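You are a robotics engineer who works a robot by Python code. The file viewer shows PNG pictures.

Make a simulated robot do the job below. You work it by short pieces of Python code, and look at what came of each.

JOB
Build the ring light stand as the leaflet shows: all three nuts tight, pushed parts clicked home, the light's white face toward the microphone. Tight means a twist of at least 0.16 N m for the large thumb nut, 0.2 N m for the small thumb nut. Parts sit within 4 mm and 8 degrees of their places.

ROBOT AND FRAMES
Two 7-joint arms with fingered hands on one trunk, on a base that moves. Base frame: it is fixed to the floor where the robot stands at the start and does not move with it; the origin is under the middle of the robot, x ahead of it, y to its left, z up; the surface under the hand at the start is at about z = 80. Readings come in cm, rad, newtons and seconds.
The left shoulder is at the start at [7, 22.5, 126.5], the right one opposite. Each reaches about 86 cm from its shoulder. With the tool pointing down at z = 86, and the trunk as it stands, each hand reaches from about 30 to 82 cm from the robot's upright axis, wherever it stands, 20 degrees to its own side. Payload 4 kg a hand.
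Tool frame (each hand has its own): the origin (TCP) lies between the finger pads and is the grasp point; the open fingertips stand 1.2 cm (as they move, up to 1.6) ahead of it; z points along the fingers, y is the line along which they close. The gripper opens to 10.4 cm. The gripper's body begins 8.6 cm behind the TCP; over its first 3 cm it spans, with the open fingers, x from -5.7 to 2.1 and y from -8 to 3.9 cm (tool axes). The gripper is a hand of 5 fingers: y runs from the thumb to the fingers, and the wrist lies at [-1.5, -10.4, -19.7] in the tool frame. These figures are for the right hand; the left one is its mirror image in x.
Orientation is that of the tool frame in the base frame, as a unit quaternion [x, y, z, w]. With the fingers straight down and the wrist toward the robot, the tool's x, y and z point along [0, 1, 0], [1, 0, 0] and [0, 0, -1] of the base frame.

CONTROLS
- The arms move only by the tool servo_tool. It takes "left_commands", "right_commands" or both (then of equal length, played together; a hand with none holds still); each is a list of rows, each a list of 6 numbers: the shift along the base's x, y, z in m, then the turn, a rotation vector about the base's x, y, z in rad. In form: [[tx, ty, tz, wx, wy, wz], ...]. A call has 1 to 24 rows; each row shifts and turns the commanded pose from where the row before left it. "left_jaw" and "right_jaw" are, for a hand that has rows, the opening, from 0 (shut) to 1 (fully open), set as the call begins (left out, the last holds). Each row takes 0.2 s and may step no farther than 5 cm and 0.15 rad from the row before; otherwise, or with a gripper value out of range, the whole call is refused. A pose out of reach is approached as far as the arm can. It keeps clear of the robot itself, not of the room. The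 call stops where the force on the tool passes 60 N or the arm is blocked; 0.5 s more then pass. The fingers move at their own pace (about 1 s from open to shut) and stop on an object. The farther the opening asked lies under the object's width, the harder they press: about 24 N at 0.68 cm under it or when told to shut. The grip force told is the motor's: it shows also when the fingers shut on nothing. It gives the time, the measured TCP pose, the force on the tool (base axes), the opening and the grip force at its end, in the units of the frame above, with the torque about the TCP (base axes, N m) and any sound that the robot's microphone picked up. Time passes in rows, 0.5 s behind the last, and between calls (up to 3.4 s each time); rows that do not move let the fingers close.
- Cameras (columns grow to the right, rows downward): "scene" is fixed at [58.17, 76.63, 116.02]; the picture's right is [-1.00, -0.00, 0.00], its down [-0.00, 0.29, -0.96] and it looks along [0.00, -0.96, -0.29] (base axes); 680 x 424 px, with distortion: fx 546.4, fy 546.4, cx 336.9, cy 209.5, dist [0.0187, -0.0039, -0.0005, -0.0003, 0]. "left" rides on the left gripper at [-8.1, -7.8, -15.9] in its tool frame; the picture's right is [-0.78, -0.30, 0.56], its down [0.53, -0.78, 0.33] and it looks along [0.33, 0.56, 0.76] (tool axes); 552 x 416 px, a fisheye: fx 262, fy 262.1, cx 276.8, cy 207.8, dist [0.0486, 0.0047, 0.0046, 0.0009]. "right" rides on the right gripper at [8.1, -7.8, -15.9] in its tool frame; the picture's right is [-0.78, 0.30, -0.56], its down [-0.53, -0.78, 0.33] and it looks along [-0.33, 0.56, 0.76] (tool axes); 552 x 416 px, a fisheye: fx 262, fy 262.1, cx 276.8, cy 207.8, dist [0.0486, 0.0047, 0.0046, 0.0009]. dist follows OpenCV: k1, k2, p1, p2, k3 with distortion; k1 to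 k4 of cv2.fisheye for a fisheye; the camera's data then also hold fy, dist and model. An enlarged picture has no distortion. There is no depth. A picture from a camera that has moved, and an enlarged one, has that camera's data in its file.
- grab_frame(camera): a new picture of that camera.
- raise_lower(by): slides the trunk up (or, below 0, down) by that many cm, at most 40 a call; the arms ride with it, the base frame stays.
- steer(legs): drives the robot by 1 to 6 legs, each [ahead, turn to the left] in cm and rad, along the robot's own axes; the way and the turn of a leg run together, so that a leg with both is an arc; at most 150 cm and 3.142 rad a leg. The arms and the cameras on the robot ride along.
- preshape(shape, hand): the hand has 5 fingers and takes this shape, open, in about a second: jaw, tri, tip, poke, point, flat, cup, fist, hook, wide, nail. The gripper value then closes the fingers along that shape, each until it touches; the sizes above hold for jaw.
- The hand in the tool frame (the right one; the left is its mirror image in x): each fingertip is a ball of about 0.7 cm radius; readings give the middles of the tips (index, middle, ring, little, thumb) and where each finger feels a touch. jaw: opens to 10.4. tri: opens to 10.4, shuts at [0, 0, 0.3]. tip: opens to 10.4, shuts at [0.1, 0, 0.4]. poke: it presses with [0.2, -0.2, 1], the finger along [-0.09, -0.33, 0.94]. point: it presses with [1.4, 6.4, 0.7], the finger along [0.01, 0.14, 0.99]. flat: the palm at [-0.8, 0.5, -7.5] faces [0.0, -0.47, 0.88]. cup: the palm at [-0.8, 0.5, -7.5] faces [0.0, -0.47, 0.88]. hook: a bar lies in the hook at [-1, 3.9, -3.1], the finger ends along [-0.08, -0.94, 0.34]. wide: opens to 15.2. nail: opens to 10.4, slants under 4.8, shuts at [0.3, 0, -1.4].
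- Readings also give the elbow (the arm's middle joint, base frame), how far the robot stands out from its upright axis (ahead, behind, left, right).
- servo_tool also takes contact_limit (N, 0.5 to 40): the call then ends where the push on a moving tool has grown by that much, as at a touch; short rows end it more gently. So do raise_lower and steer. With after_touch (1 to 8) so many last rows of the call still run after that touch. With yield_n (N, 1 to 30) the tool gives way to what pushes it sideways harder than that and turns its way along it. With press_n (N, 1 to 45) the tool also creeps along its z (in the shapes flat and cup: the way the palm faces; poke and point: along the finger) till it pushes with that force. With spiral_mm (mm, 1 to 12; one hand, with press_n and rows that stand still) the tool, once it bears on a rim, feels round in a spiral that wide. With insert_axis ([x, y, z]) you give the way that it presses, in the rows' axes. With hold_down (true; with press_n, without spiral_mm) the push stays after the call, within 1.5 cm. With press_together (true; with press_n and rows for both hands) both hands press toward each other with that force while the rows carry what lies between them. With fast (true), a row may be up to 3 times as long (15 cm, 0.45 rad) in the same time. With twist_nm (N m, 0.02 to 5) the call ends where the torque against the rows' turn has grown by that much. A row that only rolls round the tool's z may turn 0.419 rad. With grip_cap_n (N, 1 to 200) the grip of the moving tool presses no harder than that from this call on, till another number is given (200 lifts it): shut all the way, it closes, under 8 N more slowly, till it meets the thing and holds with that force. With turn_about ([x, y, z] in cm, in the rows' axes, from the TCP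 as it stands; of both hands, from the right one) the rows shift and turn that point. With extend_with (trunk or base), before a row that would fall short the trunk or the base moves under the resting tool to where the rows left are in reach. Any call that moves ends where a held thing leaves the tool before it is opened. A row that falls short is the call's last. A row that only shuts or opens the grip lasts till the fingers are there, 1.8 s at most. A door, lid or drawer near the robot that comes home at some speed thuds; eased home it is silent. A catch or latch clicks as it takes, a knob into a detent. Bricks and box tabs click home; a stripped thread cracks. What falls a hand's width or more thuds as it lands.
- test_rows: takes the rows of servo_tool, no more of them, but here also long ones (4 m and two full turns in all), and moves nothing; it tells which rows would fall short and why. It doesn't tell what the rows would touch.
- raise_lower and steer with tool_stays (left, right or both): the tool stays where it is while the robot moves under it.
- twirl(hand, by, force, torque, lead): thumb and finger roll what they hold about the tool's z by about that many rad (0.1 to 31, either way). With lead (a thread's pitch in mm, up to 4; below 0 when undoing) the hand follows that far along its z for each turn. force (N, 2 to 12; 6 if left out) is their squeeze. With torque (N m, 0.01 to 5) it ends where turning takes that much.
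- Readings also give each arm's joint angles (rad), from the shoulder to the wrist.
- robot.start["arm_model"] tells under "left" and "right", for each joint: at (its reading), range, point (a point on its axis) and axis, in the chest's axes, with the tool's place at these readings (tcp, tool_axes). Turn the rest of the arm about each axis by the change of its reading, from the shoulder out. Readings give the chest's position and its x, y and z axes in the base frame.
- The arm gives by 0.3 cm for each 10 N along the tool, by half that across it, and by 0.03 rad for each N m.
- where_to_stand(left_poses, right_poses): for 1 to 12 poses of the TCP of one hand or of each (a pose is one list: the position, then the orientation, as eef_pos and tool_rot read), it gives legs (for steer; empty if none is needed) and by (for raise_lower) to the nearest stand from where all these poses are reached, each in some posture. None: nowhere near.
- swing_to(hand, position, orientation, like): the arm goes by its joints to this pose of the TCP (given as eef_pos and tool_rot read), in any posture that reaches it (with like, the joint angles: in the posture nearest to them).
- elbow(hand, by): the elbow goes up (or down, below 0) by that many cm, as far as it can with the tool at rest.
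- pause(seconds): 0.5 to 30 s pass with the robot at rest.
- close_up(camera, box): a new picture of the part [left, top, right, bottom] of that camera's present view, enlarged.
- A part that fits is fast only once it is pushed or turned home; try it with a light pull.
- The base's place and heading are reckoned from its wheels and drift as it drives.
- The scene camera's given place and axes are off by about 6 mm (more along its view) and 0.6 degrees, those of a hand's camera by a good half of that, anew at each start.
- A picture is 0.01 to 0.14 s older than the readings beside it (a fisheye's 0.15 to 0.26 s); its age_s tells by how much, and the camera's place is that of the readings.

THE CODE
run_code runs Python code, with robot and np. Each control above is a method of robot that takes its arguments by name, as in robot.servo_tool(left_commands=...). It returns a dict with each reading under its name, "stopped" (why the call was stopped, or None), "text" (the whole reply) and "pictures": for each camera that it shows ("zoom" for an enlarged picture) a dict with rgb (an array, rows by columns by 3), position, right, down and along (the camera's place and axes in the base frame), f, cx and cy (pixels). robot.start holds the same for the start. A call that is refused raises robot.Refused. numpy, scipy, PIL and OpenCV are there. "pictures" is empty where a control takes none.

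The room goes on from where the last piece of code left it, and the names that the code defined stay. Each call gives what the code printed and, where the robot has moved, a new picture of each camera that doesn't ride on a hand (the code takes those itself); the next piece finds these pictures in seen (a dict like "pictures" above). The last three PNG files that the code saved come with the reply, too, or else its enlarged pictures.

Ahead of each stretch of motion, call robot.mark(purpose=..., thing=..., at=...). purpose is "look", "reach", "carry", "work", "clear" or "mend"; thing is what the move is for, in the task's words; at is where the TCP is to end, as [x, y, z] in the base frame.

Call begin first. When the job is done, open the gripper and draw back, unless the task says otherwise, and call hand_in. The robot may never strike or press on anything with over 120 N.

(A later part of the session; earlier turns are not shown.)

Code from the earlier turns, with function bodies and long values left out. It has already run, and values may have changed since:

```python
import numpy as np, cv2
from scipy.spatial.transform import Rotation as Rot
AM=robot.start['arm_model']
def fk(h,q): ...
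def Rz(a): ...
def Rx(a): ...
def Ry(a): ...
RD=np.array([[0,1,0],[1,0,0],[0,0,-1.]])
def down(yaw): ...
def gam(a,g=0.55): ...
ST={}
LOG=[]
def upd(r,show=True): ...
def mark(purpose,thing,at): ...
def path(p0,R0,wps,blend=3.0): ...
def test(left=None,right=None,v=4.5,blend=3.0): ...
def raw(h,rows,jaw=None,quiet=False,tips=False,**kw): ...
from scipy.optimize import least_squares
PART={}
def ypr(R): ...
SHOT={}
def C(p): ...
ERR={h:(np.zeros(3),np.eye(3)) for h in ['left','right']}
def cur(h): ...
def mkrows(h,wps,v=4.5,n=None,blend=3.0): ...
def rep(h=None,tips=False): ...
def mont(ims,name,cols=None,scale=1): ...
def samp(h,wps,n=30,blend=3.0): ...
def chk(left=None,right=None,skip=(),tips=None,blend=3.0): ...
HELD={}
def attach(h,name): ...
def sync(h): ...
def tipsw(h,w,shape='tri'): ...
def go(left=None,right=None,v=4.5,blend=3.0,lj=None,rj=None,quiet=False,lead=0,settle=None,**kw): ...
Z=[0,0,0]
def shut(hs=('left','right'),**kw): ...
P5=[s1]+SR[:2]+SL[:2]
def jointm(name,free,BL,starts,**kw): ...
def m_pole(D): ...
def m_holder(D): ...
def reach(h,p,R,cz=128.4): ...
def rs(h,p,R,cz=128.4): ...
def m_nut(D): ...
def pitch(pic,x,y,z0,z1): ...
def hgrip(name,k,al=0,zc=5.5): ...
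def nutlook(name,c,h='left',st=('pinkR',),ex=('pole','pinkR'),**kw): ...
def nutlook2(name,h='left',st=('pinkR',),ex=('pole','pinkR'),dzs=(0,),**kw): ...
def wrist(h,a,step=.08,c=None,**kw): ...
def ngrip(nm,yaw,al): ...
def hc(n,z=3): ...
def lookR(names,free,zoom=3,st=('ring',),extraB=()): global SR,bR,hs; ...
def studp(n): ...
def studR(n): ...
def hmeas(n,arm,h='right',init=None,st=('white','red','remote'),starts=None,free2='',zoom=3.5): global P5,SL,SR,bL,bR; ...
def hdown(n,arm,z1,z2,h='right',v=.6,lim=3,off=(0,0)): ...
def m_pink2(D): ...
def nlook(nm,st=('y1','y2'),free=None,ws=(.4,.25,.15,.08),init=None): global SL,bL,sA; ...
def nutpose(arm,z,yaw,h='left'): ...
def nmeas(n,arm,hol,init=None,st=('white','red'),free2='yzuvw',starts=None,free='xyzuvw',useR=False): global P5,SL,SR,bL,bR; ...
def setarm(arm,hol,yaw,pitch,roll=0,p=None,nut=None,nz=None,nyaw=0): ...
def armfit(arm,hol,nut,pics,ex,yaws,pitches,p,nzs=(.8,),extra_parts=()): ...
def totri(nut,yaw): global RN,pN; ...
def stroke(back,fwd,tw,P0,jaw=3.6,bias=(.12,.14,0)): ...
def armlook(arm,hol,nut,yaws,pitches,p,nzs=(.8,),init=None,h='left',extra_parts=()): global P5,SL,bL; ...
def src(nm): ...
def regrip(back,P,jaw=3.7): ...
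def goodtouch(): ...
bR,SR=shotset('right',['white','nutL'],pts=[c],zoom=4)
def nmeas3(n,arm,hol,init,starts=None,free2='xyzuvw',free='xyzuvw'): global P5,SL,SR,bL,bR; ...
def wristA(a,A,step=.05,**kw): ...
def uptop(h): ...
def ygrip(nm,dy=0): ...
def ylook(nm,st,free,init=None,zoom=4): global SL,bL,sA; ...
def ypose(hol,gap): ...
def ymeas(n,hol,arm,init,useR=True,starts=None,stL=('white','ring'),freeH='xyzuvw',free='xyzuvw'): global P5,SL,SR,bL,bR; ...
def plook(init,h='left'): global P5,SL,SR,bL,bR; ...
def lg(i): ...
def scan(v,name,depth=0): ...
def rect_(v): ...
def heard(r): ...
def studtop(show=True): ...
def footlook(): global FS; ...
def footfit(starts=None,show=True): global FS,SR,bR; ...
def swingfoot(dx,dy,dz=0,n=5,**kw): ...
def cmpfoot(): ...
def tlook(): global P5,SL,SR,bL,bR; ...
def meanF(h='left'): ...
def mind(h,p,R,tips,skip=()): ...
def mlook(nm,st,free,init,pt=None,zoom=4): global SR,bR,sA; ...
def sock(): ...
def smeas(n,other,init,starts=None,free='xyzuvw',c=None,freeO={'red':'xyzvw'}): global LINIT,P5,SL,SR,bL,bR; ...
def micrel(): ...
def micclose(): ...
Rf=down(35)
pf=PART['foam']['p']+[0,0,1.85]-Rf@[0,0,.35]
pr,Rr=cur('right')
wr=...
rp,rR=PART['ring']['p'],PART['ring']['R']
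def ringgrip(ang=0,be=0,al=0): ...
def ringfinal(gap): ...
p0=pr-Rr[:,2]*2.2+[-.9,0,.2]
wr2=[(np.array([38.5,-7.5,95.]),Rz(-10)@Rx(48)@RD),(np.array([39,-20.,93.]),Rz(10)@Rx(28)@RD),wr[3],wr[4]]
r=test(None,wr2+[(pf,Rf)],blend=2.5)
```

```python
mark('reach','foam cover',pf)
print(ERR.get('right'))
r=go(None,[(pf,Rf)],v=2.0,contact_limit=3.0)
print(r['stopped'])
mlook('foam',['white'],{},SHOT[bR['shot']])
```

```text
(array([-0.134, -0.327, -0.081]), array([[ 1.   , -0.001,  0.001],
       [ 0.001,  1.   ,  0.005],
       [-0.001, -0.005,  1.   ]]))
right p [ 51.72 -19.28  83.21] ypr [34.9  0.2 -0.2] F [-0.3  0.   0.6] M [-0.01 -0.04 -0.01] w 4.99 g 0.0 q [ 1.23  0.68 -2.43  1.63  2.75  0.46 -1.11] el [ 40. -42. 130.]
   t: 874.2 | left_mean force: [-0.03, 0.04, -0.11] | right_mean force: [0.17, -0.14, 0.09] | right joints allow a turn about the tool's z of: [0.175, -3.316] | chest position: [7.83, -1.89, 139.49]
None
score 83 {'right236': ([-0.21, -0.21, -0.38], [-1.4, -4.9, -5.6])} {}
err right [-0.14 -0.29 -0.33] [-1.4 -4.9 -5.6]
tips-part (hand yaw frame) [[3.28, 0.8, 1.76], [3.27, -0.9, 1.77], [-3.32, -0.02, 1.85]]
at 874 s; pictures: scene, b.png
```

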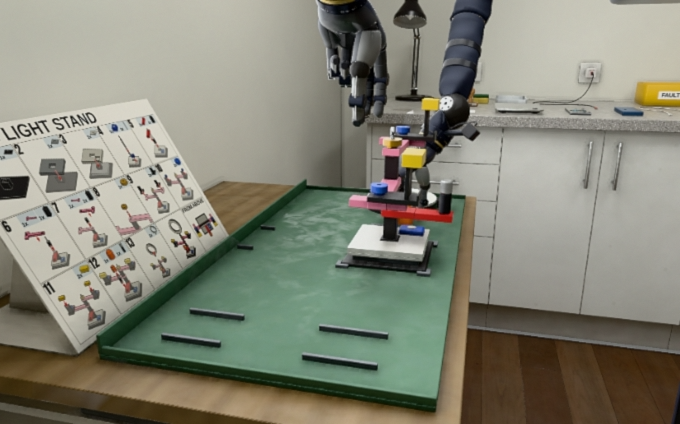

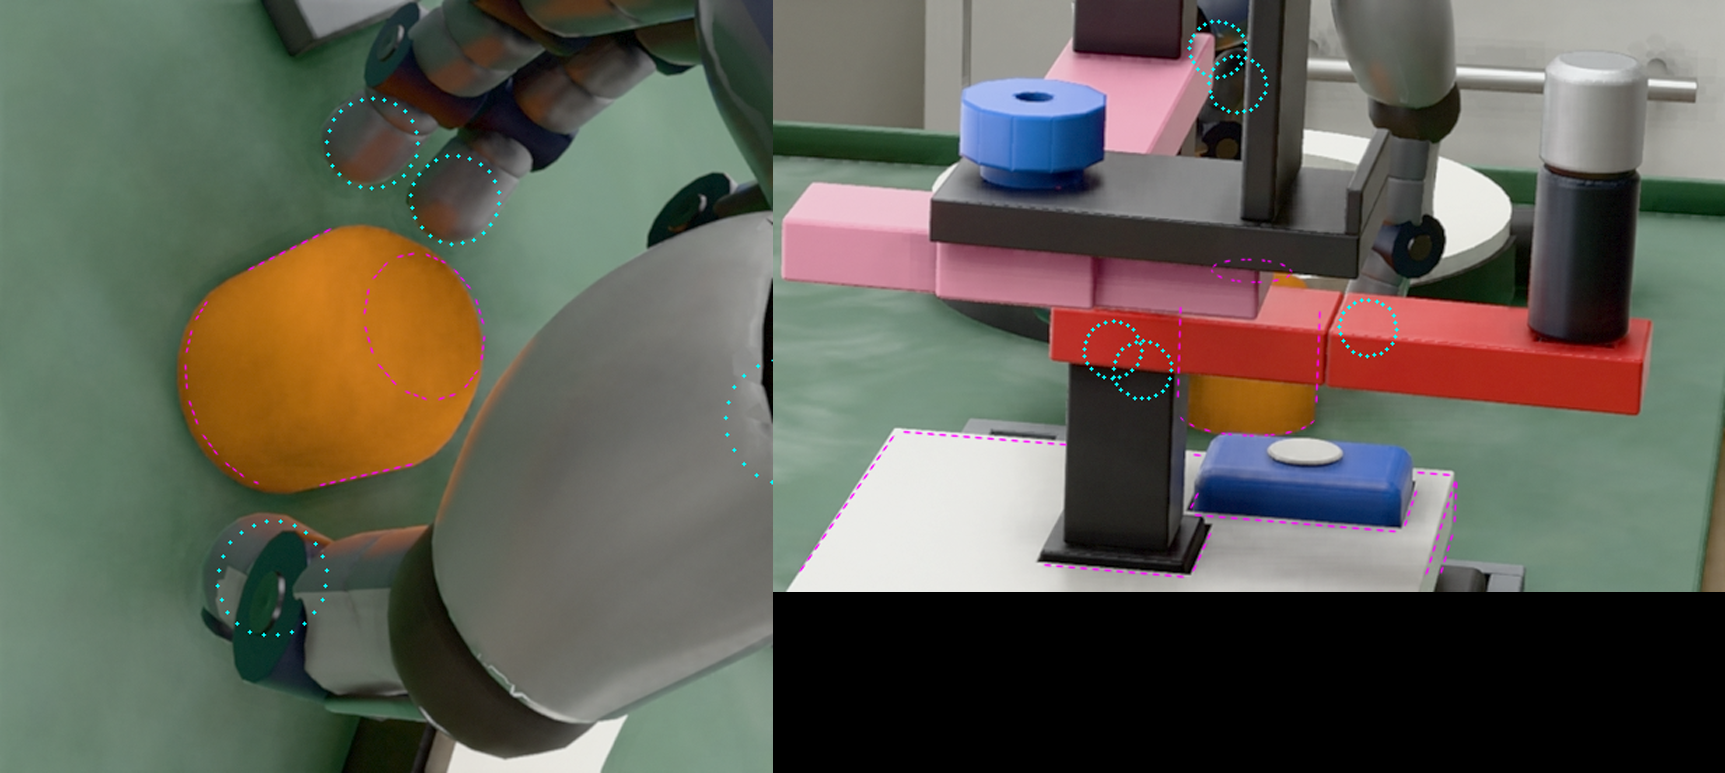

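```python
shut(['right'],grip_cap_n=10)
mlook('foam',['white'],{'foam':'xy'},SHOT[bR['shot']])
print(PART['foam']['p'])
```

```text
right p [ 51.7  -19.25  82.97] ypr [34.6 -0.2 -0.2] F [-0.   0.5 -0.4] M [ 0.    0.   -0.03] w 2.63 g 6.7 q [ 1.23  0.68 -2.43  1.63  2.75  0.46 -1.11] el [ 40. -42. 130.]
  tips [[0.88, 2.01, 0.35], [-0.83, 2.17, 0.44], [-2.47, -0.68, -5.73], [-3.54, -0.79, -6.25], [0.05, -2.06, 0.3]]
   t: 875.5 | left_mean force: [0.07, -0.09, 0.03] | right_mean force: [0.1, 0.2, 0.21] | right_touch: [[0.57, 1.52, 0.35], [-0.78, 1.63, 0.32], -, -, [-0.12, -1.54, 0.07]] | right joints allow a turn about the tool's z of: [0.175, -3.316] | chest position: [7.82, -1.89, 139.48]
foam [ 51.442 -19.229  80.831] [0. 0. 0.]
score 86 {'right237': ([-0.21, -0.19, -0.34], [-1.7, -4.7, -6.4])} {}
err right [-0.15 -0.29 -0.28] [-1.7 -4.7 -6.4]
tips-part (hand yaw frame) [[2.21, 0.72, 1.84], [2.37, -0.99, 1.76], [-1.86, -0.11, 1.88]]
[ 51.442 -19.229  80.831]
at 876 s; pictures: scene, b.png
```

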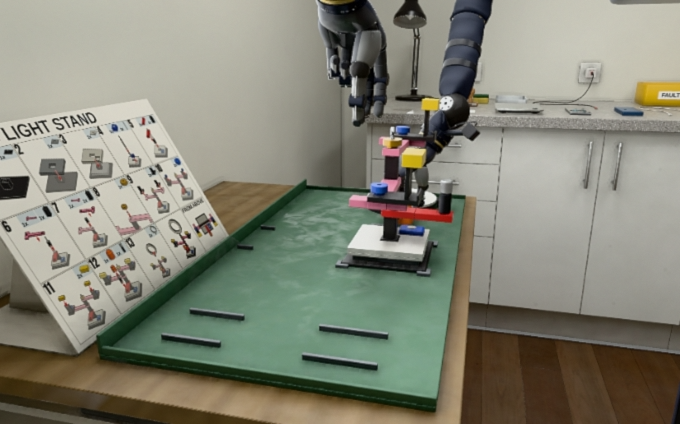

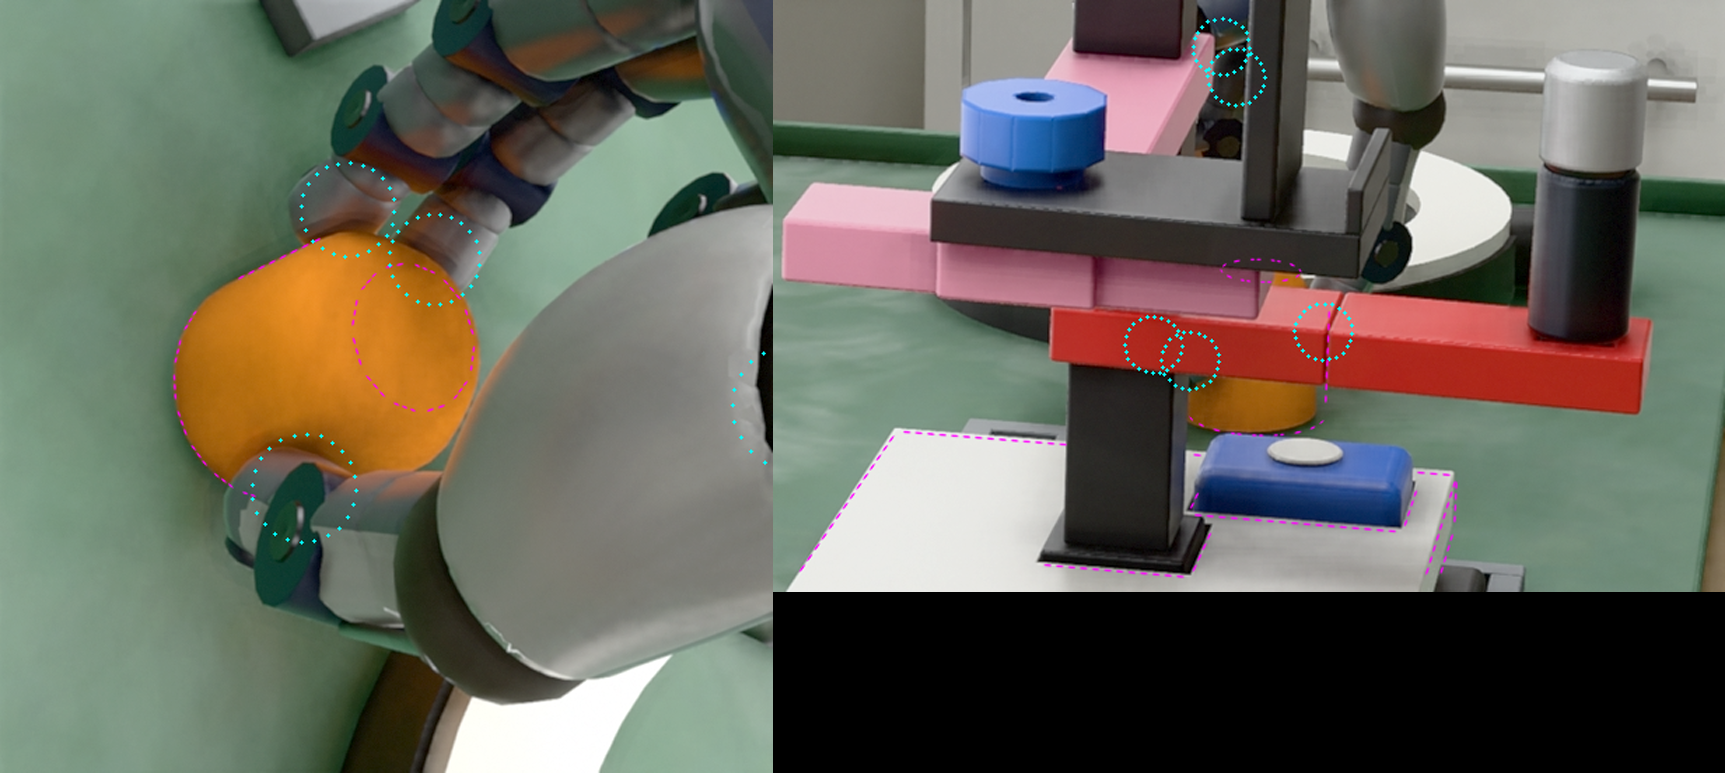

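```python
p,R=cur('right'); c=p+R@[-.16,.10,0]; print(c, PART['foam']['p'])
PART['foam']['p'][:2]=(c[:2]+PART['foam']['p'][:2])/2
attach('right','foam'); print(HELD['right'][1], PART['mic']['p'], ypr(PART['mic']['R']))
def foamat(xy,z,yaw):
    R=down(yaw); return np.array([xy[0],xy[1],z])-R@HELD['right'][1],R
MX=PART['mic']['p'][:2]
for yw in (-30,-10,10,35):
    p1,R1=foamat(MX,92,yw); print(yw,mind('right',p1,R1,tipsw('right',2.7),('foam',)),rs('right',p1,R1,139.5))
wr=[(p+[0,0,3.5],R),([47.5,-20.5,91],down(28)),([41.5,-17,98.5],down(12)),([40.8,-7,100.5],down(-3)),foamat(MX,95.9,-10)]
chk(None,wr,skip=('foam',),blend=3); test(None,wr,blend=3)
```

```text
[ 51.871 -19.322  83.02 ] [ 51.442 -19.229  80.831]
[ 0.009 -0.056  2.188] [42.842 -0.606 88.458] [ 0.  -0.7  0. ]
-30 (0.2, 'mic:thumb8') (0.0, 0.32)
-10 (0.2, 'mic:thumb8') (0.0, 0.48)
10 (0.2, 'mic:thumb8') (0.0, 0.45)
35 (0.2, 'mic:thumb8') (0.0, 0.43)
clear right {'pinkR': (1.5, 'index4', 12), 'y1': (-0.72, 'middle2', 17), 'mic': (1.23, 'held', 29), 'h2': (-0.16, 'middle5', 17), 'floor': (0.0, 'held', 0)}
13 rows: right hand would fall short: row 4, 5, 6, 7, 8, 9, 10, 11 (row 4: joint 3, 5 at its end (1 is at the shoulder); short by 4.1 cm and 0.122 rad; another posture of the arm reaches the last pose; with extend_with the robot looks for a place from which the rows are in reach)
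right fingertips at the last pose, as now bent (base frame): [[43.9, -10.2, 97.9], [43.3, -11.8, 97.9], [40.0, -12.3, 104.0], [39.5, -13.3, 104.6], [39.8, -9.4, 98.0]]
at 876 s; pictures: scene
```

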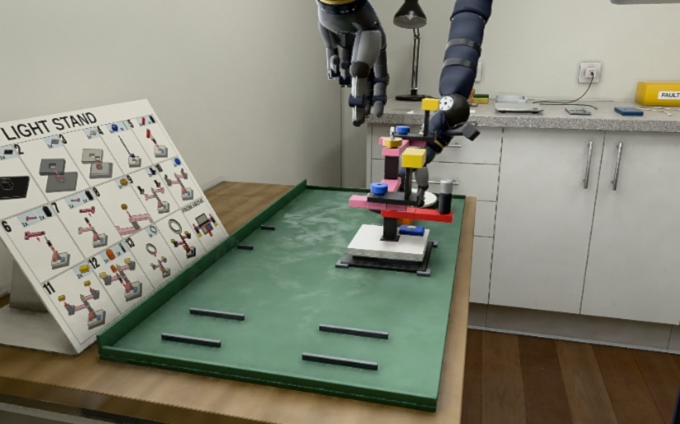

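```python
for yw in (35,25,15):
    wr=[(p+[0,0,3.5],R),([46,-22,90],down(35)),([38.5,-18,97],down(35)),([38.5,-7,100.8],down((35+yw)/2)),foamat(MX,95.9,yw)]
    print(yw); chk(None,wr,skip=('foam',),blend=3); test(None,wr,blend=3)
    p1,R1=foamat(MX,92,yw); print(yw,mind('right',p1,R1,tipsw('right',2.7),('foam','mic')),rs('right',p1,R1,139.5))
```

```text
35
clear right {'y1': (1.3, 'little0', 19), 'mic': (1.23, 'held', 29), 'floor': (0.0, 'held', 0)}
14 rows: right hand would fall short: row 6, 7, 8, 9, 10, 11 (row 6: joint 3, 5 at its end (1 is at the shoulder); short by 3.0 cm and 0.017 rad; another posture of the arm reaches the last pose; with extend_with the robot looks for a place from which the rows are in reach)
right fingertips at the last pose, as now bent (base frame): [[43.2, -8.7, 97.9], [44.0, -10.2, 97.9], [42.0, -12.8, 104.0], [42.3, -13.9, 104.6], [39.8, -11.0, 98.0]]
35 (2.1, 'pinkR:little2') (0.0, 0.43)
25
clear right {'y1': (1.4, 'little0', 19), 'mic': (1.23, 'held', 29), 'floor': (0.0, 'held', 0)}
14 rows: right hand would fall short: row 6, 7, 8, 9, 10, 11, 12 (row 6: joint 3, 5 at its end (1 is at the shoulder); short by 3.0 cm and 0.017 rad; another posture of the arm reaches the last pose; with extend_with the robot looks for a place from which the rows are in reach)
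right fingertips at the last pose, as now bent (base frame): [[43.5, -8.9, 97.9], [43.9, -10.6, 97.9], [41.5, -12.9, 104.0], [41.7, -13.9, 104.6], [39.7, -10.7, 98.0]]
25 (2.4, 'pinkR:middle3') (0.0, 0.43)
15
clear right {'mic': (1.23, 'held', 29), 'floor': (0.0, 'held', 0)}
14 rows: right hand would fall short: row 6, 7, 8, 9, 10, 11, 12 (row 6: joint 3, 5 at its end (1 is at the shoulder); short by 3.0 cm and 0.017 rad; another posture of the arm reaches the last pose; with extend_with the robot looks for a place from which the rows are in reach)
right fingertips at the last pose, as now bent (base frame): [[43.7, -9.3, 97.9], [43.8, -11.0, 97.9], [41.1, -12.8, 104.0], [41.0, -13.9, 104.6], [39.6, -10.3, 98.0]]
15 (2.3, 'pinkR:middle3') (0.0, 0.44)
at 876 s; pictures: scene
```

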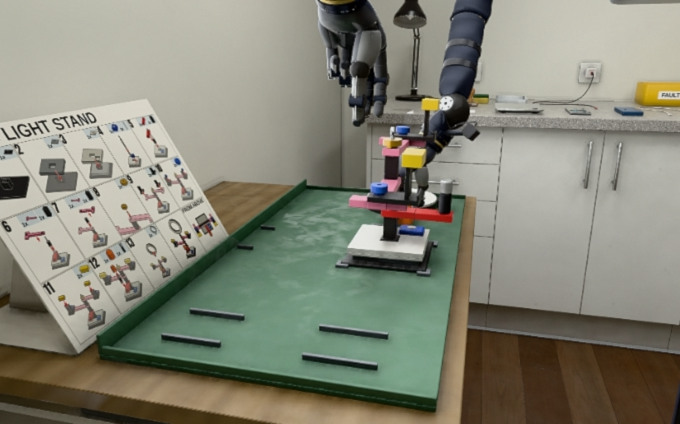

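```python
rg=np.array(AM['right']['range'])
def nullscan(h,p,R,q0,cz=139.5):
    out=[];P=np.array(p,float)-[8,0,cz]
    q=np.array(q0,float)
    for q3 in np.arange(-2.55,0.6,.25):
        def f(x):
            qq=np.r_[x[:2],q3,x[2:]]; a,b,_=fk(h,qq); return np.r_[a-P,30*Rot.from_matrix(b@R.T).as_rotvec()]
        s=least_squares(f,np.delete(q,2)); q=np.r_[s.x[:2],q3,s.x[2:]]
        out.append((round(float(np.linalg.norm(s.fun)),2),round(float(np.minimum(q-rg[:,0],rg[:,1]-q).min()),2),q.round(2).tolist(),(fk(h,q)[2][3]+[8,0,cz]).round(0).tolist()))
    return out
q0=ST['right']['q']
for nm,(pp,RR) in (('now',(p,R)),('mid',([38.5,-18,97],down(35))),('end',foamat(MX,95.9,15))):
    print(nm); 
    for o in nullscan('right',pp,RR,q0): print('  ',o)
    print(reach('right',pp,RR,139.5))
```

```text
now
   (0.0, 0.02, [1.29, 0.61, -2.55, 1.63, 2.68, 0.5, -0.94], [41.0, -40.0, 130.0])
   (0.0, 0.01, [1.16, 0.73, -2.3, 1.63, 2.85, 0.43, -1.3], [38.0, -43.0, 128.0])
   (0.0, -0.18, [1.0, 0.81, -2.05, 1.63, 3.04, 0.41, -1.65], [35.0, -45.0, 126.0])
   (0.0, -0.37, [0.83, 0.85, -1.8, 1.63, 3.23, 0.4, -1.99], [32.0, -46.0, 123.0])
   (0.0, -0.54, [0.65, 0.86, -1.55, 1.63, 3.4, 0.43, -2.29], [29.0, -46.0, 121.0])
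   (0.0, -0.67, [0.48, 0.85, -1.3, 1.63, 3.53, 0.47, -2.56], [26.0, -46.0, 119.0])
   (0.0, -0.78, [0.31, 0.8, -1.05, 1.63, 3.64, 0.52, -2.81], [23.0, -45.0, 117.0])
   (0.0, -0.85, [0.15, 0.71, -0.8, 1.63, 3.71, 0.6, -3.05], [20.0, -43.0, 114.0])
   (0.0, -0.89, [0.02, 0.58, -0.55, 1.63, 3.75, 0.7, -3.3], [17.0, -40.0, 111.0])
   (0.0, -0.88, [-0.08, 0.4, -0.3, 1.63, 3.74, 0.82, -3.56], [15.0, -35.0, 109.0])
   (0.0, -0.83, [-0.12, 0.17, -0.05, 1.63, 3.69, 0.96, -3.82], [13.0, -28.0, 107.0])
   (0.0, -1.09, [-0.1, -0.08, 0.2, 1.63, 3.6, 1.08, -4.09], [14.0, -20.0, 107.0])
   (0.0, -1.34, [-0.02, -0.3, 0.45, 1.63, 3.48, 1.18, -4.35], [16.0, -14.0, 108.0])
(np.float64(0.0), np.float64(0.87), array([-0.05,  0.47, -0.39,  1.63,  0.61, -0.78, -0.32]), array([  7., -37., -30.]))
mid
   (0.0, -0.07, [1.46, 1.0, -2.55, 2.37, 2.94, 0.83, -1.5], [33.0, -50.0, 136.0])
   (0.0, -0.17, [1.25, 1.11, -2.3, 2.37, 3.03, 0.81, -1.72], [30.0, -51.0, 133.0])
   (0.0, -0.24, [1.04, 1.18, -2.05, 2.37, 3.1, 0.8, -1.87], [27.0, -52.0, 131.0])
   (0.0, -0.3, [0.81, 1.21, -1.8, 2.37, 3.16, 0.8, -2.0], [25.0, -53.0, 130.0])
   (0.0, -0.35, [0.59, 1.22, -1.55, 2.37, 3.22, 0.8, -2.12], [22.0, -53.0, 128.0])
   (0.0, -0.41, [0.36, 1.2, -1.3, 2.37, 3.27, 0.81, -2.24], [20.0, -53.0, 127.0])
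   (0.0, -0.46, [0.14, 1.17, -1.05, 2.37, 3.33, 0.83, -2.37], [18.0, -52.0, 125.0])
   (0.0, -0.53, [-0.07, 1.1, -0.8, 2.37, 3.39, 0.85, -2.52], [15.0, -51.0, 123.0])
   (0.0, -0.61, [-0.27, 0.97, -0.55, 2.37, 3.47, 0.9, -2.74], [11.0, -49.0, 120.0])
   (0.0, -0.7, [-0.43, 0.74, -0.3, 2.37, 3.56, 1.0, -3.05], [6.0, -44.0, 116.0])
   (0.0, -0.76, [-0.52, 0.33, -0.05, 2.37, 3.62, 1.2, -3.5], [1.0, -33.0, 111.0])
   (0.0, -0.99, [-0.48, -0.18, 0.2, 2.37, 3.57, 1.44, -3.99], [2.0, -17.0, 110.0])
   (0.0, -1.39, [-0.34, -0.56, 0.45, 2.37, 3.45, 1.59, -4.39], [7.0, -6.0, 112.0])
(np.float64(0.0), np.float64(0.14), array([-0.08,  1.1 , -0.79,  2.37,  0.25, -0.85,  0.61]), array([  7., -51., -16.]))
end
   (0.0, -0.72, [1.7, -0.11, -2.55, 2.17, 3.58, 1.2, -0.59], [48.0, -18.0, 142.0])
   (0.0, -0.64, [1.44, 0.19, -2.3, 2.17, 3.5, 1.36, -0.99], [47.0, -27.0, 134.0])
   (0.0, -0.54, [1.18, 0.36, -2.05, 2.17, 3.4, 1.46, -1.29], [44.0, -33.0, 127.0])
   (0.0, -0.44, [0.93, 0.45, -1.8, 2.17, 3.3, 1.52, -1.55], [39.0, -35.0, 121.0])
   (0.0, -0.34, [0.68, 0.47, -1.55, 2.17, 3.2, 1.54, -1.79], [34.0, -36.0, 116.0])
   (0.0, -0.23, [0.42, 0.44, -1.3, 2.17, 3.1, 1.54, -2.04], [28.0, -35.0, 112.0])
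   (0.0, -0.12, [0.17, 0.34, -1.05, 2.17, 2.98, 1.52, -2.3], [21.0, -32.0, 108.0])
   (0.0, 0.0, [-0.09, 0.15, -0.8, 2.17, 2.86, 1.44, -2.63], [14.0, -26.0, 107.0])
   (0.0, -0.05, [-0.34, -0.17, -0.55, 2.17, 2.74, 1.29, -3.05], [6.0, -16.0, 109.0])
   (0.0, -0.69, [-0.62, -0.73, -0.3, 2.17, 2.7, 1.02, -3.69], [3.0, -0.0, 119.0])
   (0.51, -1.71, [-0.87, -1.49, -0.05, 2.17, 2.99, 0.77, -4.71], [14.0, 10.0, 136.0])
   (0.0, -2.05, [-0.75, -1.71, 0.2, 2.17, 3.13, 0.73, -5.05], [19.0, 10.0, 141.0])
   (0.0, -1.91, [-0.45, -1.62, 0.45, 2.17, 3.07, 0.73, -4.91], [17.0, 10.0, 139.0])
(np.float64(0.0), np.float64(0.34), array([ 0.03,  0.25, -0.91,  2.17, -0.23, -1.48,  0.67]), array([  9., -29., -32.]))
at 876 s; pictures: none, as the robot has not moved
```

```python
print(type(LOG),len(LOG))
for l in LOG[-8:]:
    if isinstance(l,dict):
        print({k:(np.round(v,2).tolist() if hasattr(v,'__len__') and not isinstance(v,(str,dict)) else v) for k,v in l.items() if k in ('t','right_eef_pos','right_tool_rot','right_joints','right_elbow','stopped') or 'right' in k and 'joint' in k})
    else: print(str(l)[:1500]); print()
```

```text
<class 'list'> 284
{'stopped': None, 't': 861.9, 'right_eef_pos': [41.62, -10.68, 93.23], 'right_tool_rot': [0.77, 0.46, 0.35, -0.26], 'right_joint angles': [0.89, 0.79, -1.92, 2.34, 2.76, 1.08, -0.45], 'right_elbow': [22.56, -50.97, 112.6], "right joints allow a turn about the tool's z of": [0.0, -4.19]}
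{'stopped': None, 't': 863.0, 'right_eef_pos': [41.56, -10.66, 93.18], 'right_tool_rot': [0.77, 0.46, 0.35, -0.26], 'right_joint angles': [0.89, 0.79, -1.92, 2.33, 2.76, 1.08, -0.45], 'right_elbow': [22.56, -50.97, 112.6], "right joints allow a turn about the tool's z of": [0.0, -4.19]}
{'stopped': None, 't': 864.9, 'right_eef_pos': [41.59, -10.68, 93.14], 'right_tool_rot': [0.77, 0.46, 0.35, -0.27], 'right_joint angles': [0.89, 0.8, -1.92, 2.33, 2.76, 1.08, -0.45], 'right_elbow': [22.56, -50.97, 112.6], "right joints allow a turn about the tool's z of": [0.0, -4.19]}
{'stopped': None, 't': 866.0, 'right_eef_pos': [40.02, -12.06, 94.79], 'right_tool_rot': [0.77, 0.46, 0.35, -0.27], 'right_joint angles': [0.9, 0.87, -1.93, 2.41, 2.74, 1.08, -0.46], 'right_elbow': [20.97, -52.87, 114.13], "right joints allow a turn about the tool's z of": [0.0, -4.36]}
{'stopped': None, 't': 868.2, 'right_eef_pos': [40.07, -12.01, 94.74], 'right_tool_rot': [0.77, 0.46, 0.35, -0.27], 'right_joint angles': [0.72, 0.78, -1.96, 2.06, 2.48, 0.93, -0.26], 'right_elbow': [19.96, -50.21, 120.53]}
{'stopped': None, 't': 871.9, 'right_eef_pos': [45.95, -30.66, 86.57], 'right_tool_rot': [0.56, 0.83, 0.0, 0.0], 'right_joint angles': [1.35, 0.71, -2.49, 1.75, 2.82, 0.48, -1.15], 'right_elbow': [29.25, -51.18, 132.66], "right joints allow a turn about the tool's z of": [0.0, -3.49]}
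{'stopped': None, 't': 874.2, 'right_eef_pos': [46.05, -30.45, 83.29], 'right_tool_rot': [0.56, 0.83, 0.0, 0.0], 'right_joint angles': [1.23, 0.68, -2.43, 1.63, 2.75, 0.46, -1.11], 'right_elbow': [29.13, -49.92, 129.5], "right joints allow a turn about the tool's z of": [0.18, -3.32]}
{'stopped': None, 't': 875.5, 'right_eef_pos': [46.04, -30.46, 83.3], 'right_tool_rot': [0.56, 0.83, 0.0, 0.0], 'right_joint angles': [1.23, 0.68, -2.43, 1.63, 2.75, 0.46, -1.11], 'right_elbow': [29.3, -49.97, 129.51], "right joints allow a turn about the tool's z of": [0.18, -3.32]}
at 876 s; pictures: none, as the robot has not moved
```

```python
for yw in (60,75,90,105):
    wr=[(p+[0,0,3.5],R),([46,-22,90],down(35+(yw-35)*.4)),([38.5,-18,97],down(yw)),([38.5,-7,100.8],down(yw)),foamat(MX,95.9,yw),foamat(MX,92,yw)]
    print(yw); chk(None,wr,skip=('foam','mic'),blend=3); test(None,wr,blend=3)
    p1,R1=foamat(MX,92,yw); print(yw,mind('right',p1,R1,tipsw('right',2.7),('foam','mic')))
```

```text
60
clear right {'y1': (0.75, 'little0', 15), 'nutL': (1.2, 'little1', 29), 'h2': (0.94, 'middle3', 11), 'floor': (0.0, 'held', 0)}
15 rows: right hand would fall short: row 5, 6, 7, 8, 10 (row 5: joint 3, 5 at its end (1 is at the shoulder); short by 1.1 cm and 0.035 rad; another posture of the arm reaches the last pose; with extend_with the robot looks for a place from which the rows are in reach)
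right fingertips at the last pose, as now bent (base frame): [[42.4, -8.1, 94.0], [43.7, -9.2, 94.0], [43.0, -12.4, 100.1], [43.8, -13.3, 100.7], [40.3, -11.7, 94.1]]
60 (1.2, 'nutL:little1')
75
clear right {'y1': (0.57, 'little0', 15), 'h2': (0.94, 'middle2', 11), 'floor': (0.0, 'held', 0)}
16 rows: right hand would fall short: row 6, 7, 8, 10 (row 6: joint 3, 5 at its end (1 is at the shoulder); short by 2.4 cm and 0.087 rad; another posture of the arm reaches the last pose; with extend_with the robot looks for a place from which the rows are in reach)
right fingertips at the last pose, as now bent (base frame): [[41.9, -8.0, 94.0], [43.4, -8.7, 94.0], [43.6, -12.0, 100.1], [44.5, -12.6, 100.7], [40.7, -12.0, 94.1]]
75 (1.7, 'y1:cuff')
90
clear right {'y1': (0.27, 'palm', 15), 'h2': (0.84, 'middle2', 12), 'floor': (0.0, 'held', 0)}
18 rows: right hand would fall short: row 7, 8, 9, 10 (row 7: joint 3, 5 at its end (1 is at the shoulder); short by 1.9 cm and 0.087 rad; another posture of the arm reaches the last pose; with extend_with the robot looks for a place from which the rows are in reach)
right fingertips at the last pose, as now bent (base frame): [[41.3, -8.0, 94.0], [42.9, -8.3, 94.0], [44.0, -11.4, 100.1], [45.0, -11.8, 100.6], [41.2, -12.2, 94.1]]
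90 (1.0, 'y1:cuff')
105
clear right {'y1': (-0.02, 'palm', 16), 'h2': (0.63, 'little2', 15), 'floor': (0.0, 'held', 0)}
19 rows: every row is in reach
right fingertips at the last pose, as now bent (base frame): [[40.7, -8.2, 94.0], [42.4, -8.1, 94.0], [44.2, -10.8, 100.1], [45.3, -10.9, 100.7], [41.8, -12.3, 94.1]]
105 (1.3, 'y1:cuff')
at 876 s; pictures: scene
```

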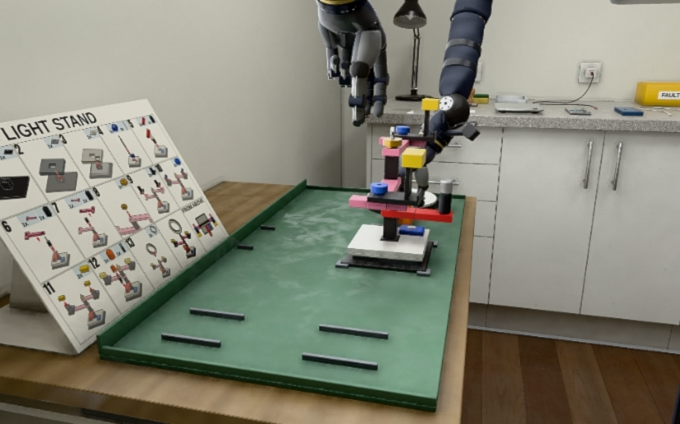

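```python
def track(h,poses,q0,cz=139.5,show=True):
    rg=np.array(AM[h]['range']); q=np.array(q0,float); out=[]
    for pp,RR in poses:
        P=np.array(pp,float)-[8,0,cz]; qp=q.copy()
        def f(q):
            a,b,_=fk(h,q); m=(q-rg.mean(1))/(rg[:,1]-rg[:,0])*2
            return np.r_[a-P,30*Rot.from_matrix(b@RR.T).as_rotvec(),0.3*m**4,0.3*(q-qp)]
        s=least_squares(f,np.clip(q,rg[:,0]+.01,rg[:,1]-.01),bounds=(rg[:,0],rg[:,1])); q=s.x
        out.append((round(float(np.linalg.norm(s.fun[:6])),2),round(float(np.minimum(q-rg[:,0],rg[:,1]-q).min()),2),q.round(2).tolist(),(fk(h,q)[2][3]+[8,0,cz]).round(0).tolist()))
    if show:
        for o in out[::max(1,len(out)//8)]+[out[-1]]: print('  ',o)
        print('  worst',max(o[0] for o in out),min(o[1] for o in out))
    return out
def sampf(p0,R0,wps,n=30,blend=3.):
    f,L=path(p0,R0,wps,blend); return [f(t) for t in np.linspace(0,L,n)]
pg,Rg=ringgrip(0,0,0); print(pg,ypr(Rg@RD.T))
aR=(rp-pg)@Rg; QR=Rg.T@rR
def ringtool(P,Rp): R=Rp@QR.T; return np.array(P)-R@aR,R
pe,Re=ringtool(*ringfinal(3)); print(pe,Re.round(2))
wr=[(pg+[0,0,8],Rg),(np.array([52,-28,112]),Ry(-45)@Rg),(pe+[0,-12,4],Re),(pe,Re),(pe-[0,0,3],Re)]
S=sampf(pg,Rg,wr)
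print('flipped'); track('right',S,q0)
print('normal'); track('right',S,[-0.05,0.47,-0.39,1.63,0.61,-0.78,-0.32]);
```

```text
[ 60.644 -30.752  82.281] [3.209 0.    0.   ]
[ 51.58  -0.69 121.74] [[ 0.  0.  1.]
 [ 1.  0.  0.]
 [ 0.  1. -0.]]
flipped
   (0.87, 0.0, [1.29, 0.63, -2.57, 1.33, 2.86, 0.45, -0.62], [41.0, -41.0, 130.0])
   (2.98, 0.0, [1.46, 0.8, -2.57, 1.57, 2.86, 0.46, -0.74], [38.0, -45.0, 135.0])
   (0.49, 0.0, [1.58, 0.96, -2.57, 1.92, 2.86, 0.8, -0.91], [35.0, -49.0, 138.0])
   (0.01, 0.2, [1.15, 1.27, -2.0, 2.17, 2.66, 0.94, -1.2], [25.0, -53.0, 134.0])
   (0.01, 0.17, [0.87, 1.38, -1.78, 2.34, 2.35, 1.1, -1.17], [21.0, -55.0, 134.0])
   (0.01, 0.1, [0.67, 1.3, -1.64, 2.41, 2.1, 1.31, -1.2], [21.0, -54.0, 131.0])
   (0.01, 0.12, [0.49, 1.11, -1.48, 2.4, 1.86, 1.43, -1.32], [23.0, -51.0, 125.0])
   (0.0, 0.18, [0.36, 0.9, -1.32, 2.33, 1.6, 1.4, -1.43], [23.0, -47.0, 119.0])
   (0.0, 0.3, [0.29, 0.66, -1.24, 2.21, 1.4, 1.32, -1.49], [23.0, -41.0, 114.0])
   (0.0, 0.48, [0.22, 0.4, -1.23, 2.03, 1.29, 1.26, -1.52], [23.0, -34.0, 109.0])
   (0.0, 0.63, [0.18, 0.33, -1.22, 1.88, 1.19, 1.27, -1.42], [21.0, -31.0, 108.0])
  worst 2.98 0.0
normal
   (0.0, 0.77, [0.1, 0.36, -0.15, 1.35, 0.37, -0.76, 0.01], [20.0, -34.0, 109.0])
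   (0.0, 0.83, [0.07, 0.43, -0.13, 1.61, 0.38, -0.98, 0.09], [19.0, -36.0, 110.0])
   (0.0, 0.59, [-0.13, 0.44, -0.03, 1.93, 0.31, -0.89, 0.15], [13.0, -37.0, 110.0])
   (0.0, 0.34, [-0.32, 0.41, 0.07, 2.17, 0.23, -0.72, 0.18], [7.0, -36.0, 110.0])
   (0.0, 0.17, [-0.49, 0.34, 0.15, 2.34, 0.18, -0.51, 0.17], [2.0, -34.0, 111.0])
   (0.01, 0.1, [-0.55, 0.18, 0.1, 2.41, 0.05, -0.28, 0.12], [-0.0, -29.0, 111.0])
   (0.01, 0.12, [-0.56, 0.01, -0.02, 2.4, -0.08, -0.01, 0.05], [-1.0, -23.0, 110.0])
   (0.0, 0.18, [-0.53, -0.1, -0.16, 2.33, -0.04, 0.26, -0.15], [0.0, -19.0, 110.0])
   (0.0, 0.3, [-0.46, -0.09, -0.35, 2.21, 0.17, 0.46, -0.5], [2.0, -19.0, 109.0])
   (0.0, 0.32, [-0.37, -0.08, -0.58, 2.03, 0.4, 0.63, -0.87], [5.0, -19.0, 108.0])
   (0.0, 0.4, [-0.29, -0.01, -0.68, 1.88, 0.54, 0.81, -0.97], [7.0, -21.0, 107.0])
  worst 0.01 0.1
at 876 s; pictures: none, as the robot has not moved
```

```python
def swingsim(h,qa,qb,cz=139.5,n=21):
    out=[]
    for t in np.linspace(0,1,n):
        q=np.array(qa)*(1-t)+np.array(qb)*t; a,b,pts=fk(h,q); out.append((a+[8,0,cz],b,pts[3]+[8,0,cz],pts[5]+[8,0,cz]))
    return out
pA=np.array([50.5,-24,93]); RA=down(42)
ta=track('right',sampf(p,R,[(p+[0,0,3.5],R),(pA,RA)],10),q0)
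for pB,RB,like in (([38,-14,104],down(0),[-0.1,0.6,-0.7,2.4,0,-1.3,0.6]),([42,-26,102],down(10),[-0.1,0.6,-0.5,2.3,0.3,-1.2,0.3])):
    tb=track('right',[(pB,RB)]*4,like,show=False); print('B',tb[-1])
    sw=swingsim('right',ta[-1][2],tb[-1][2])
    for s in sw[::2]: print(s[0].round(1),'z axis',s[1][:,2].round(2),'el',s[2].round(0),'wr',s[3].round(0),mind('right',s[0],s[1],tipsw('right',2.7),('foam',)))
```

```text
(0.01, 0.08, [1.21, 0.69, -2.39, 1.63, 2.78, 0.45, -1.16], [39.0, -42.0, 129.0])
   (0.01, 0.04, [1.25, 0.71, -2.4, 1.67, 2.82, 0.46, -1.2], [39.0, -43.0, 130.0])
   (0.01, 0.01, [1.29, 0.72, -2.42, 1.71, 2.85, 0.47, -1.22], [39.0, -43.0, 131.0])
   (0.01, 0.0, [1.33, 0.74, -2.45, 1.75, 2.86, 0.47, -1.23], [39.0, -44.0, 132.0])
   (0.01, 0.01, [1.38, 0.76, -2.48, 1.78, 2.85, 0.45, -1.24], [39.0, -44.0, 133.0])
   (0.01, 0.02, [1.42, 0.79, -2.51, 1.81, 2.84, 0.42, -1.24], [39.0, -45.0, 134.0])
   (0.01, 0.03, [1.46, 0.82, -2.54, 1.84, 2.82, 0.39, -1.24], [38.0, -46.0, 135.0])
   (0.02, 0.0, [1.51, 0.84, -2.57, 1.86, 2.81, 0.36, -1.25], [38.0, -46.0, 136.0])
   (0.02, 0.0, [1.54, 0.89, -2.57, 1.88, 2.84, 0.32, -1.32], [37.0, -47.0, 137.0])
   (0.21, 0.0, [1.57, 0.94, -2.57, 1.9, 2.86, 0.28, -1.39], [35.0, -48.0, 138.0])
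   (0.21, 0.0, [1.57, 0.94, -2.57, 1.9, 2.86, 0.28, -1.39], [35.0, -48.0, 138.0])
  worst 0.21 0.0
B (2.22, 0.0, [-0.26, 0.38, -0.6, 2.51, -0.27, -1.59, 0.65], [9.0, -34.0, 109.0])
[ 50.5 -24.3  92.9] z axis [ 0.01  0.   -1.  ] el [ 35. -49. 138.] wr [ 44. -32. 113.] (5.4, 'h2:index2')
[ 43.7 -12.6  94.1] z axis [-0.13  0.22 -0.97] el [ 36. -47. 134.] wr [ 42. -26. 112.] (-1.5, 'h2:palm')
[35.7 -4.7 96.5] z axis [-0.29  0.33 -0.9 ] el [ 37. -46. 130.] wr [ 40. -21. 111.] (1.8, 'y1:palm')
[28.9 -0.1 99.1] z axis [-0.41  0.33 -0.85] el [ 36. -44. 126.] wr [ 37. -16. 112.] (6.2, 'y1:wrist')
[ 24.5   2.6 101. ] z axis [-0.44  0.3  -0.85] el [ 34. -43. 122.] wr [ 35. -13. 113.] (8.8, 'y1:wrist')
[ 23.1   4.6 101.9] z axis [-0.39  0.27 -0.88] el [ 32. -41. 118.] wr [ 33. -10. 115.] (9, None)
[ 24.6   6.  102.5] z axis [-0.28  0.26 -0.93] el [ 28. -40. 114.] wr [ 32.  -9. 118.] (9, None)
[ 28.7   6.  102.8] z axis [-0.15  0.23 -0.96] el [ 24. -38. 112.] wr [ 31.  -9. 119.] (9, None)
[ 33.8   3.1 103. ] z axis [-0.05  0.18 -0.98] el [ 19. -37. 110.] wr [ 30. -10. 121.] (9, None)
[ 38.2  -3.4 102.7] z axis [-0.    0.09 -1.  ] el [ 14. -35. 109.] wr [ 30. -12. 122.] (5.2, 'y1:little2')
[ 39.4 -13.4 102.4] z axis [-0.01 -0.02 -1.  ] el [  9. -34. 109.] wr [ 29. -14. 122.] (1.1, 'y1:middle4')
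B (0.01, 0.06, [-0.48, 0.76, -0.02, 2.45, 0.39, -1.17, 0.44], [6.0, -45.0, 117.0])
[ 50.5 -24.3  92.9] z axis [ 0.01  0.   -1.  ] el [ 35. -49. 138.] wr [ 44. -32. 113.] (5.4, 'h2:index2')
[ 46.2 -13.1  94.9] z axis [-0.08  0.25 -0.96] el [ 35. -48. 134.] wr [ 42. -27. 112.] (-2.0, 'y1:palm')
[41.4 -5.2 98.3] z axis [-0.19  0.42 -0.89] el [ 35. -47. 130.] wr [ 41. -23. 112.] (-1.9, 'y1:palm')
[ 37.5  -0.3 102. ] z axis [-0.27  0.52 -0.81] el [ 33. -47. 126.] wr [ 40. -19. 113.] (2.1, 'y1:palm')
[ 35.    2.1 104.9] z axis [-0.32  0.56 -0.77] el [ 31. -46. 123.] wr [ 39. -18. 115.] (5.0, 'y1:palm')
[ 34.3   2.6 106.5] z axis [-0.31  0.56 -0.77] el [ 27. -46. 120.] wr [ 38. -17. 116.] (6.7, 'y1:palm')
[ 35.3   1.4 106.7] z axis [-0.25  0.53 -0.81] el [ 24. -46. 118.] wr [ 38. -18. 118.] (7.3, 'y1:palm')
[ 37.5  -1.7 105.7] z axis [-0.17  0.47 -0.87] el [ 20. -46. 116.] wr [ 37. -20. 119.] (6.2, 'y1:palm')
[ 40.2  -7.3 104. ] z axis [-0.08  0.36 -0.93] el [ 15. -45. 116.] wr [ 36. -23. 120.] (1.0, 'y1:little5')
[ 42.1 -15.6 102.5] z axis [-0.02  0.2  -0.98] el [ 10. -45. 116.] wr [ 34. -26. 121.] (-1.2, 'y1:middle4')
[ 42.2 -26.1 102.1] z axis [ 0.01 -0.   -1.  ] el [  6. -45. 117.] wr [ 32. -29. 122.] (8.1, 'y1:index3')
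at 876 s; pictures: none, as the robot has not moved
```

```python
def tst(wr,v=4.5,blend=3.0):
    rows=mkrows('right',wr,v,None,blend); n=len(rows)
    if n>24: rows=mkrows('right',wr,v,24,blend)
    t=robot.test_rows(right_commands=rows)['text']; return n,t.split('\n')[0][:170]
for ym in (65,80,95,110):
  for zz in (91,96):
    for yw in (40,10):
        wr=[(p+[0,0,3.5],R),([48,-24,zz],down(ym)),([38,-19,98],down((ym+yw)/2+10)),([38,-7,100.8],down(yw)),foamat(MX,95.9,yw),foamat(MX,92,yw)]
        print(ym,zz,yw,tst(wr))
```

```text
65 91 40 (16, 'right hand would fall short: row 7, 8, 9, 11, 12 (row 7: joint 3, 5 at its end (1 is at the shoulder); short by 2.0 cm and 0.017 rad; another posture of the arm reaches t')
65 91 10 (17, 'right hand would fall short: row 7, 8, 10, 12, 13, 14 (row 7: joint 3, 5 at its end (1 is at the shoulder); short by 3.5 cm and 0.07 rad; another posture of the arm reach')
65 96 40 (15, 'right hand would fall short: row 5, 6, 7, 9, 10, 11, 13 (row 5: joint 3, 5 at its end (1 is at the shoulder); short by 1.1 cm and 0.052 rad; another posture of the arm re')
65 96 10 (17, 'right hand would fall short: row 5, 6, 7, 10, 11, 12, 13, 14, 15 (row 5: joint 3, 5 at its end (1 is at the shoulder); short by 1.1 cm and 0.052 rad; another posture of t')
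80 91 40 (18, 'every row is in reach')
80 91 10 (20, 'every row is in reach')
80 96 40 (18, 'every row is in reach')
80 96 10 (20, 'every row is in reach')
95 91 40 (21, 'every row is in reach')
95 91 10 (24, 'every row is in reach')
95 96 40 (21, 'every row is in reach')
95 96 10 (24, 'every row is in reach')
110 91 40 (24, 'every row is in reach')
110 91 10 (28, 'every row is in reach')
110 96 40 (24, 'every row is in reach')
110 96 10 (28, 'every row is in reach')
at 876 s; pictures: scene
```

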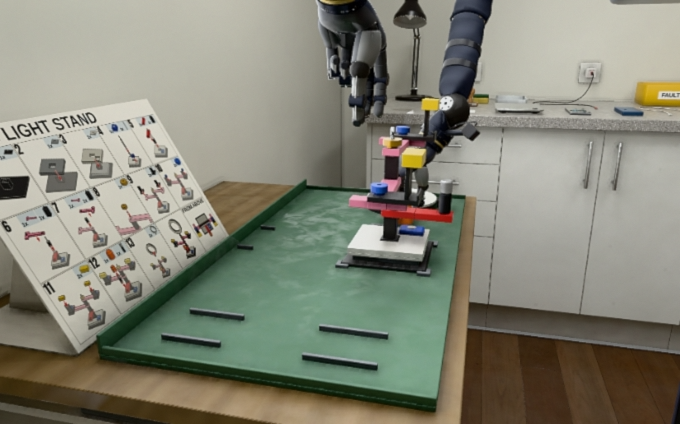

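```python
wr=[(p+[0,0,3.5],R),([48,-25,92],down(85)),([37,-20,97.5],down(55)),([37,-7,100.8],down(20)),foamat(MX,96.1,10)]
print(tst(wr)); chk(None,wr,skip=('foam',),blend=3)
S=samp('right',wr,40); print([mind('right',a,b,tipsw('right',2.7),('foam','mic'))[0] for a,b in S])
track('right',S,q0);
```

```text
(20, 'every row is in reach')
clear right {'mic': (1.41, 'held', 29), 'floor': (0.0, 'held', 0)}
[1.1, 3.1, 2.3, 2.2, 2.3, 2.3, 2.4, 2.6, 2.8, 3.1, 3.4, 3.8, 4.1, 4.5, 4.7, 4.8, 4.6, 4.4, 3.8, 3.3, 2.8, 2.8, 3.1, 3.8, 4.1, 4.0, 3.6, 3.1, 2.7, 2.7, 2.8, 3.0, 3.2, 3.4, 3.4, 3.2, 3.1, 3.5, 3.8, 2.3]
   (0.01, 0.08, [1.21, 0.69, -2.39, 1.63, 2.78, 0.45, -1.16], [39.0, -42.0, 129.0])
   (0.01, 0.07, [1.39, 0.78, -2.49, 1.75, 2.69, 0.3, -1.22], [39.0, -45.0, 134.0])
   (0.01, 0.18, [1.39, 0.92, -2.38, 1.73, 2.14, -0.04, -1.01], [36.0, -48.0, 134.0])
   (0.0, 0.81, [0.96, 1.1, -1.69, 1.7, 1.91, -0.57, -1.24], [29.0, -51.0, 130.0])
   (0.01, 0.5, [0.78, 1.24, -1.55, 2.01, 1.4, -0.46, -0.63], [24.0, -53.0, 131.0])
   (0.01, 0.17, [0.39, 1.31, -1.28, 2.34, 0.49, -0.58, 0.39], [20.0, -54.0, 130.0])
   (0.01, 0.05, [0.25, 1.02, -1.17, 2.46, 0.13, -1.06, 0.81], [20.0, -50.0, 121.0])
   (0.01, 0.09, [0.2, 0.62, -1.16, 2.42, -0.1, -1.52, 0.95], [21.0, -40.0, 112.0])
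   (0.0, 0.35, [0.2, 0.33, -1.09, 2.17, -0.2, -1.58, 0.94], [22.0, -31.0, 109.0])
  worst 0.01 0.01
at 876 s; pictures: scene
```

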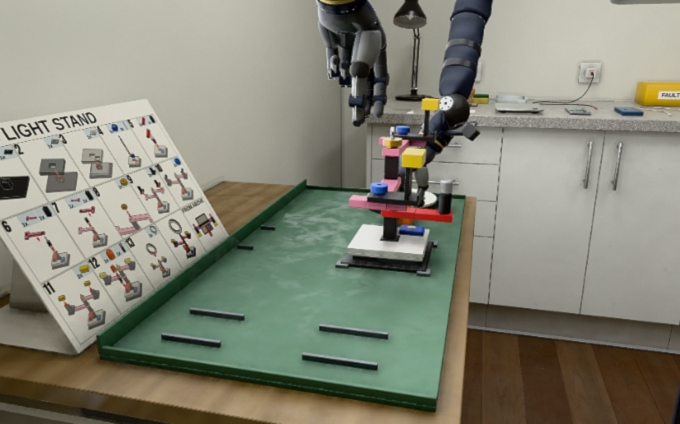

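```python
wr=[(p+[0,-1,3.5],R),([48,-25.5,92],down(85)),([37,-20,97.5],down(55))]
wr2=[([37,-7,100.8],down(20)),foamat(MX,96.1,10)]
print(tst(wr+wr2))
mark('carry','foam cover',wr2[-1][0])
r=go(None,wr,v=3.5,settle=0); sync('right')
if not r['stopped'] and ST['right']['q'][5]<0 and np.linalg.norm(cur('right')[0]-wr[-1][0])<1 and ST['right']['w']>2:
    print(tst(wr2)); r=go(None,wr2,v=3.5); sync('right')
print(PART['foam']['p'],ypr(PART['foam']['R']))
```

```text
(20, 'every row is in reach')
right p [ 37.   -20.03  97.47] ypr [54.9 -0.2 -0.1] F [-1.  -0.4 -0.4] M [ 0.01  0.01 -0.01] w 2.56 g 9.9 q [ 0.92  1.33 -1.86  2.33  0.37 -0.47  0.57] el [ 23. -54. 134.]
   t: 879.7 | left_mean force: [0.29, 0.03, 0.4] | right_mean force: [-0.12, -0.28, -0.05] | right_touch: [[0.54, 1.37, 0.23], [-0.92, 1.54, 0.32], -, -, [-0.1, -1.57, 0.09]] | right joints allow a turn about the tool's z of: [1.745, -0.175] | chest position: [7.84, -1.93, 139.72]
(9, 'every row is in reach')
right p [42.91 -0.57 98.21] ypr [10.4 -0.2  0.3] F [ 0.  -0.6  0.8] M [-0.02  0.03  0.  ] w 2.56 g 10.2 q [ 0.65  0.44 -1.53  2.17  0.04 -1.61  1.4 ] el [ 34. -35. 115.]
   t: 882.8 | left_mean force: [-0.01, 0.12, 0.12] | right_mean force: [0.23, -0.28, 0.09] | right_touch: [[0.6, 1.44, 0.2], [-0.85, 1.5, 0.29], -, -, [-0.12, -1.66, 0.18]] | right joints allow a turn about the tool's z of: [0.524, -1.571] | chest position: [7.84, -1.9, 139.73]
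[42.859 -0.552 96.021] [-24.181   0.27    0.512]
at 883 s; pictures: scene
```

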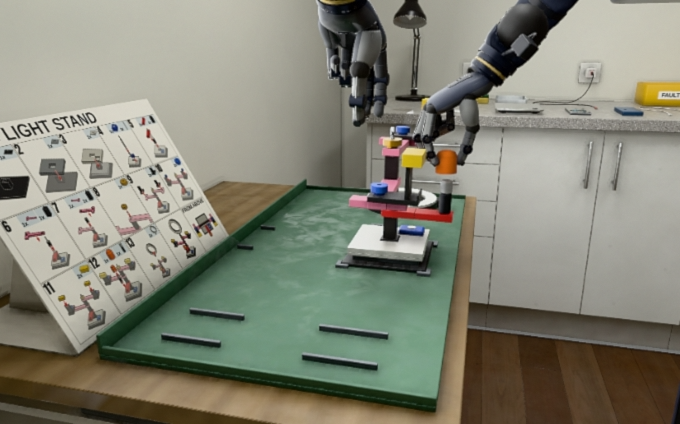

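```python
smeas('foam',['mic','red'],[0,0,0,0,0,0],free='xyzuv',c=np.r_[MX,95.5],freeO={'red':'xyzvw','mic':'xyzuv'})
print('foam',PART['foam']['p'],ypr(PART['foam']['R']),'mic',PART['mic']['p'],ypr(PART['mic']['R']),'mic top',PART['mic']['p']+PART['mic']['R']@[0,0,6.5])
mont([gam(C(p_)['rgb'],.8) for p_ in P5],'a.png',3)
```

```text
163 [42.9  -0.58 96.06] [-24.    4.4   3.8]
162 [42.9  -0.58 96.06] [-24.    4.3   3.8]
162 [42.9  -0.58 96.05] [-24.    4.3   3.9]
161 [42.94 -0.59 96.04] [-24.1   1.2   5.5]
161 [42.91 -0.58 96.06] [-24.1   3.7   3.9]
{'left239': ([0.29, -0.2, -0.08], [-1.9, -0.2, -5.2]), 'right238': ([0.14, -0.46, -0.04], [3.2, 2.1, -3.5])}
err right [ 0.08 -0.44 -0.08] [ 3.2  2.1 -3.5]
foam [42.898 -0.582 96.057] [-24.047   4.441   3.77 ] mic [42.827 -0.514 88.379] [-0.01  -1.032  0.645] mic top [42.71  -0.587 94.878]
at 883 s; pictures: b.png, a.png
```

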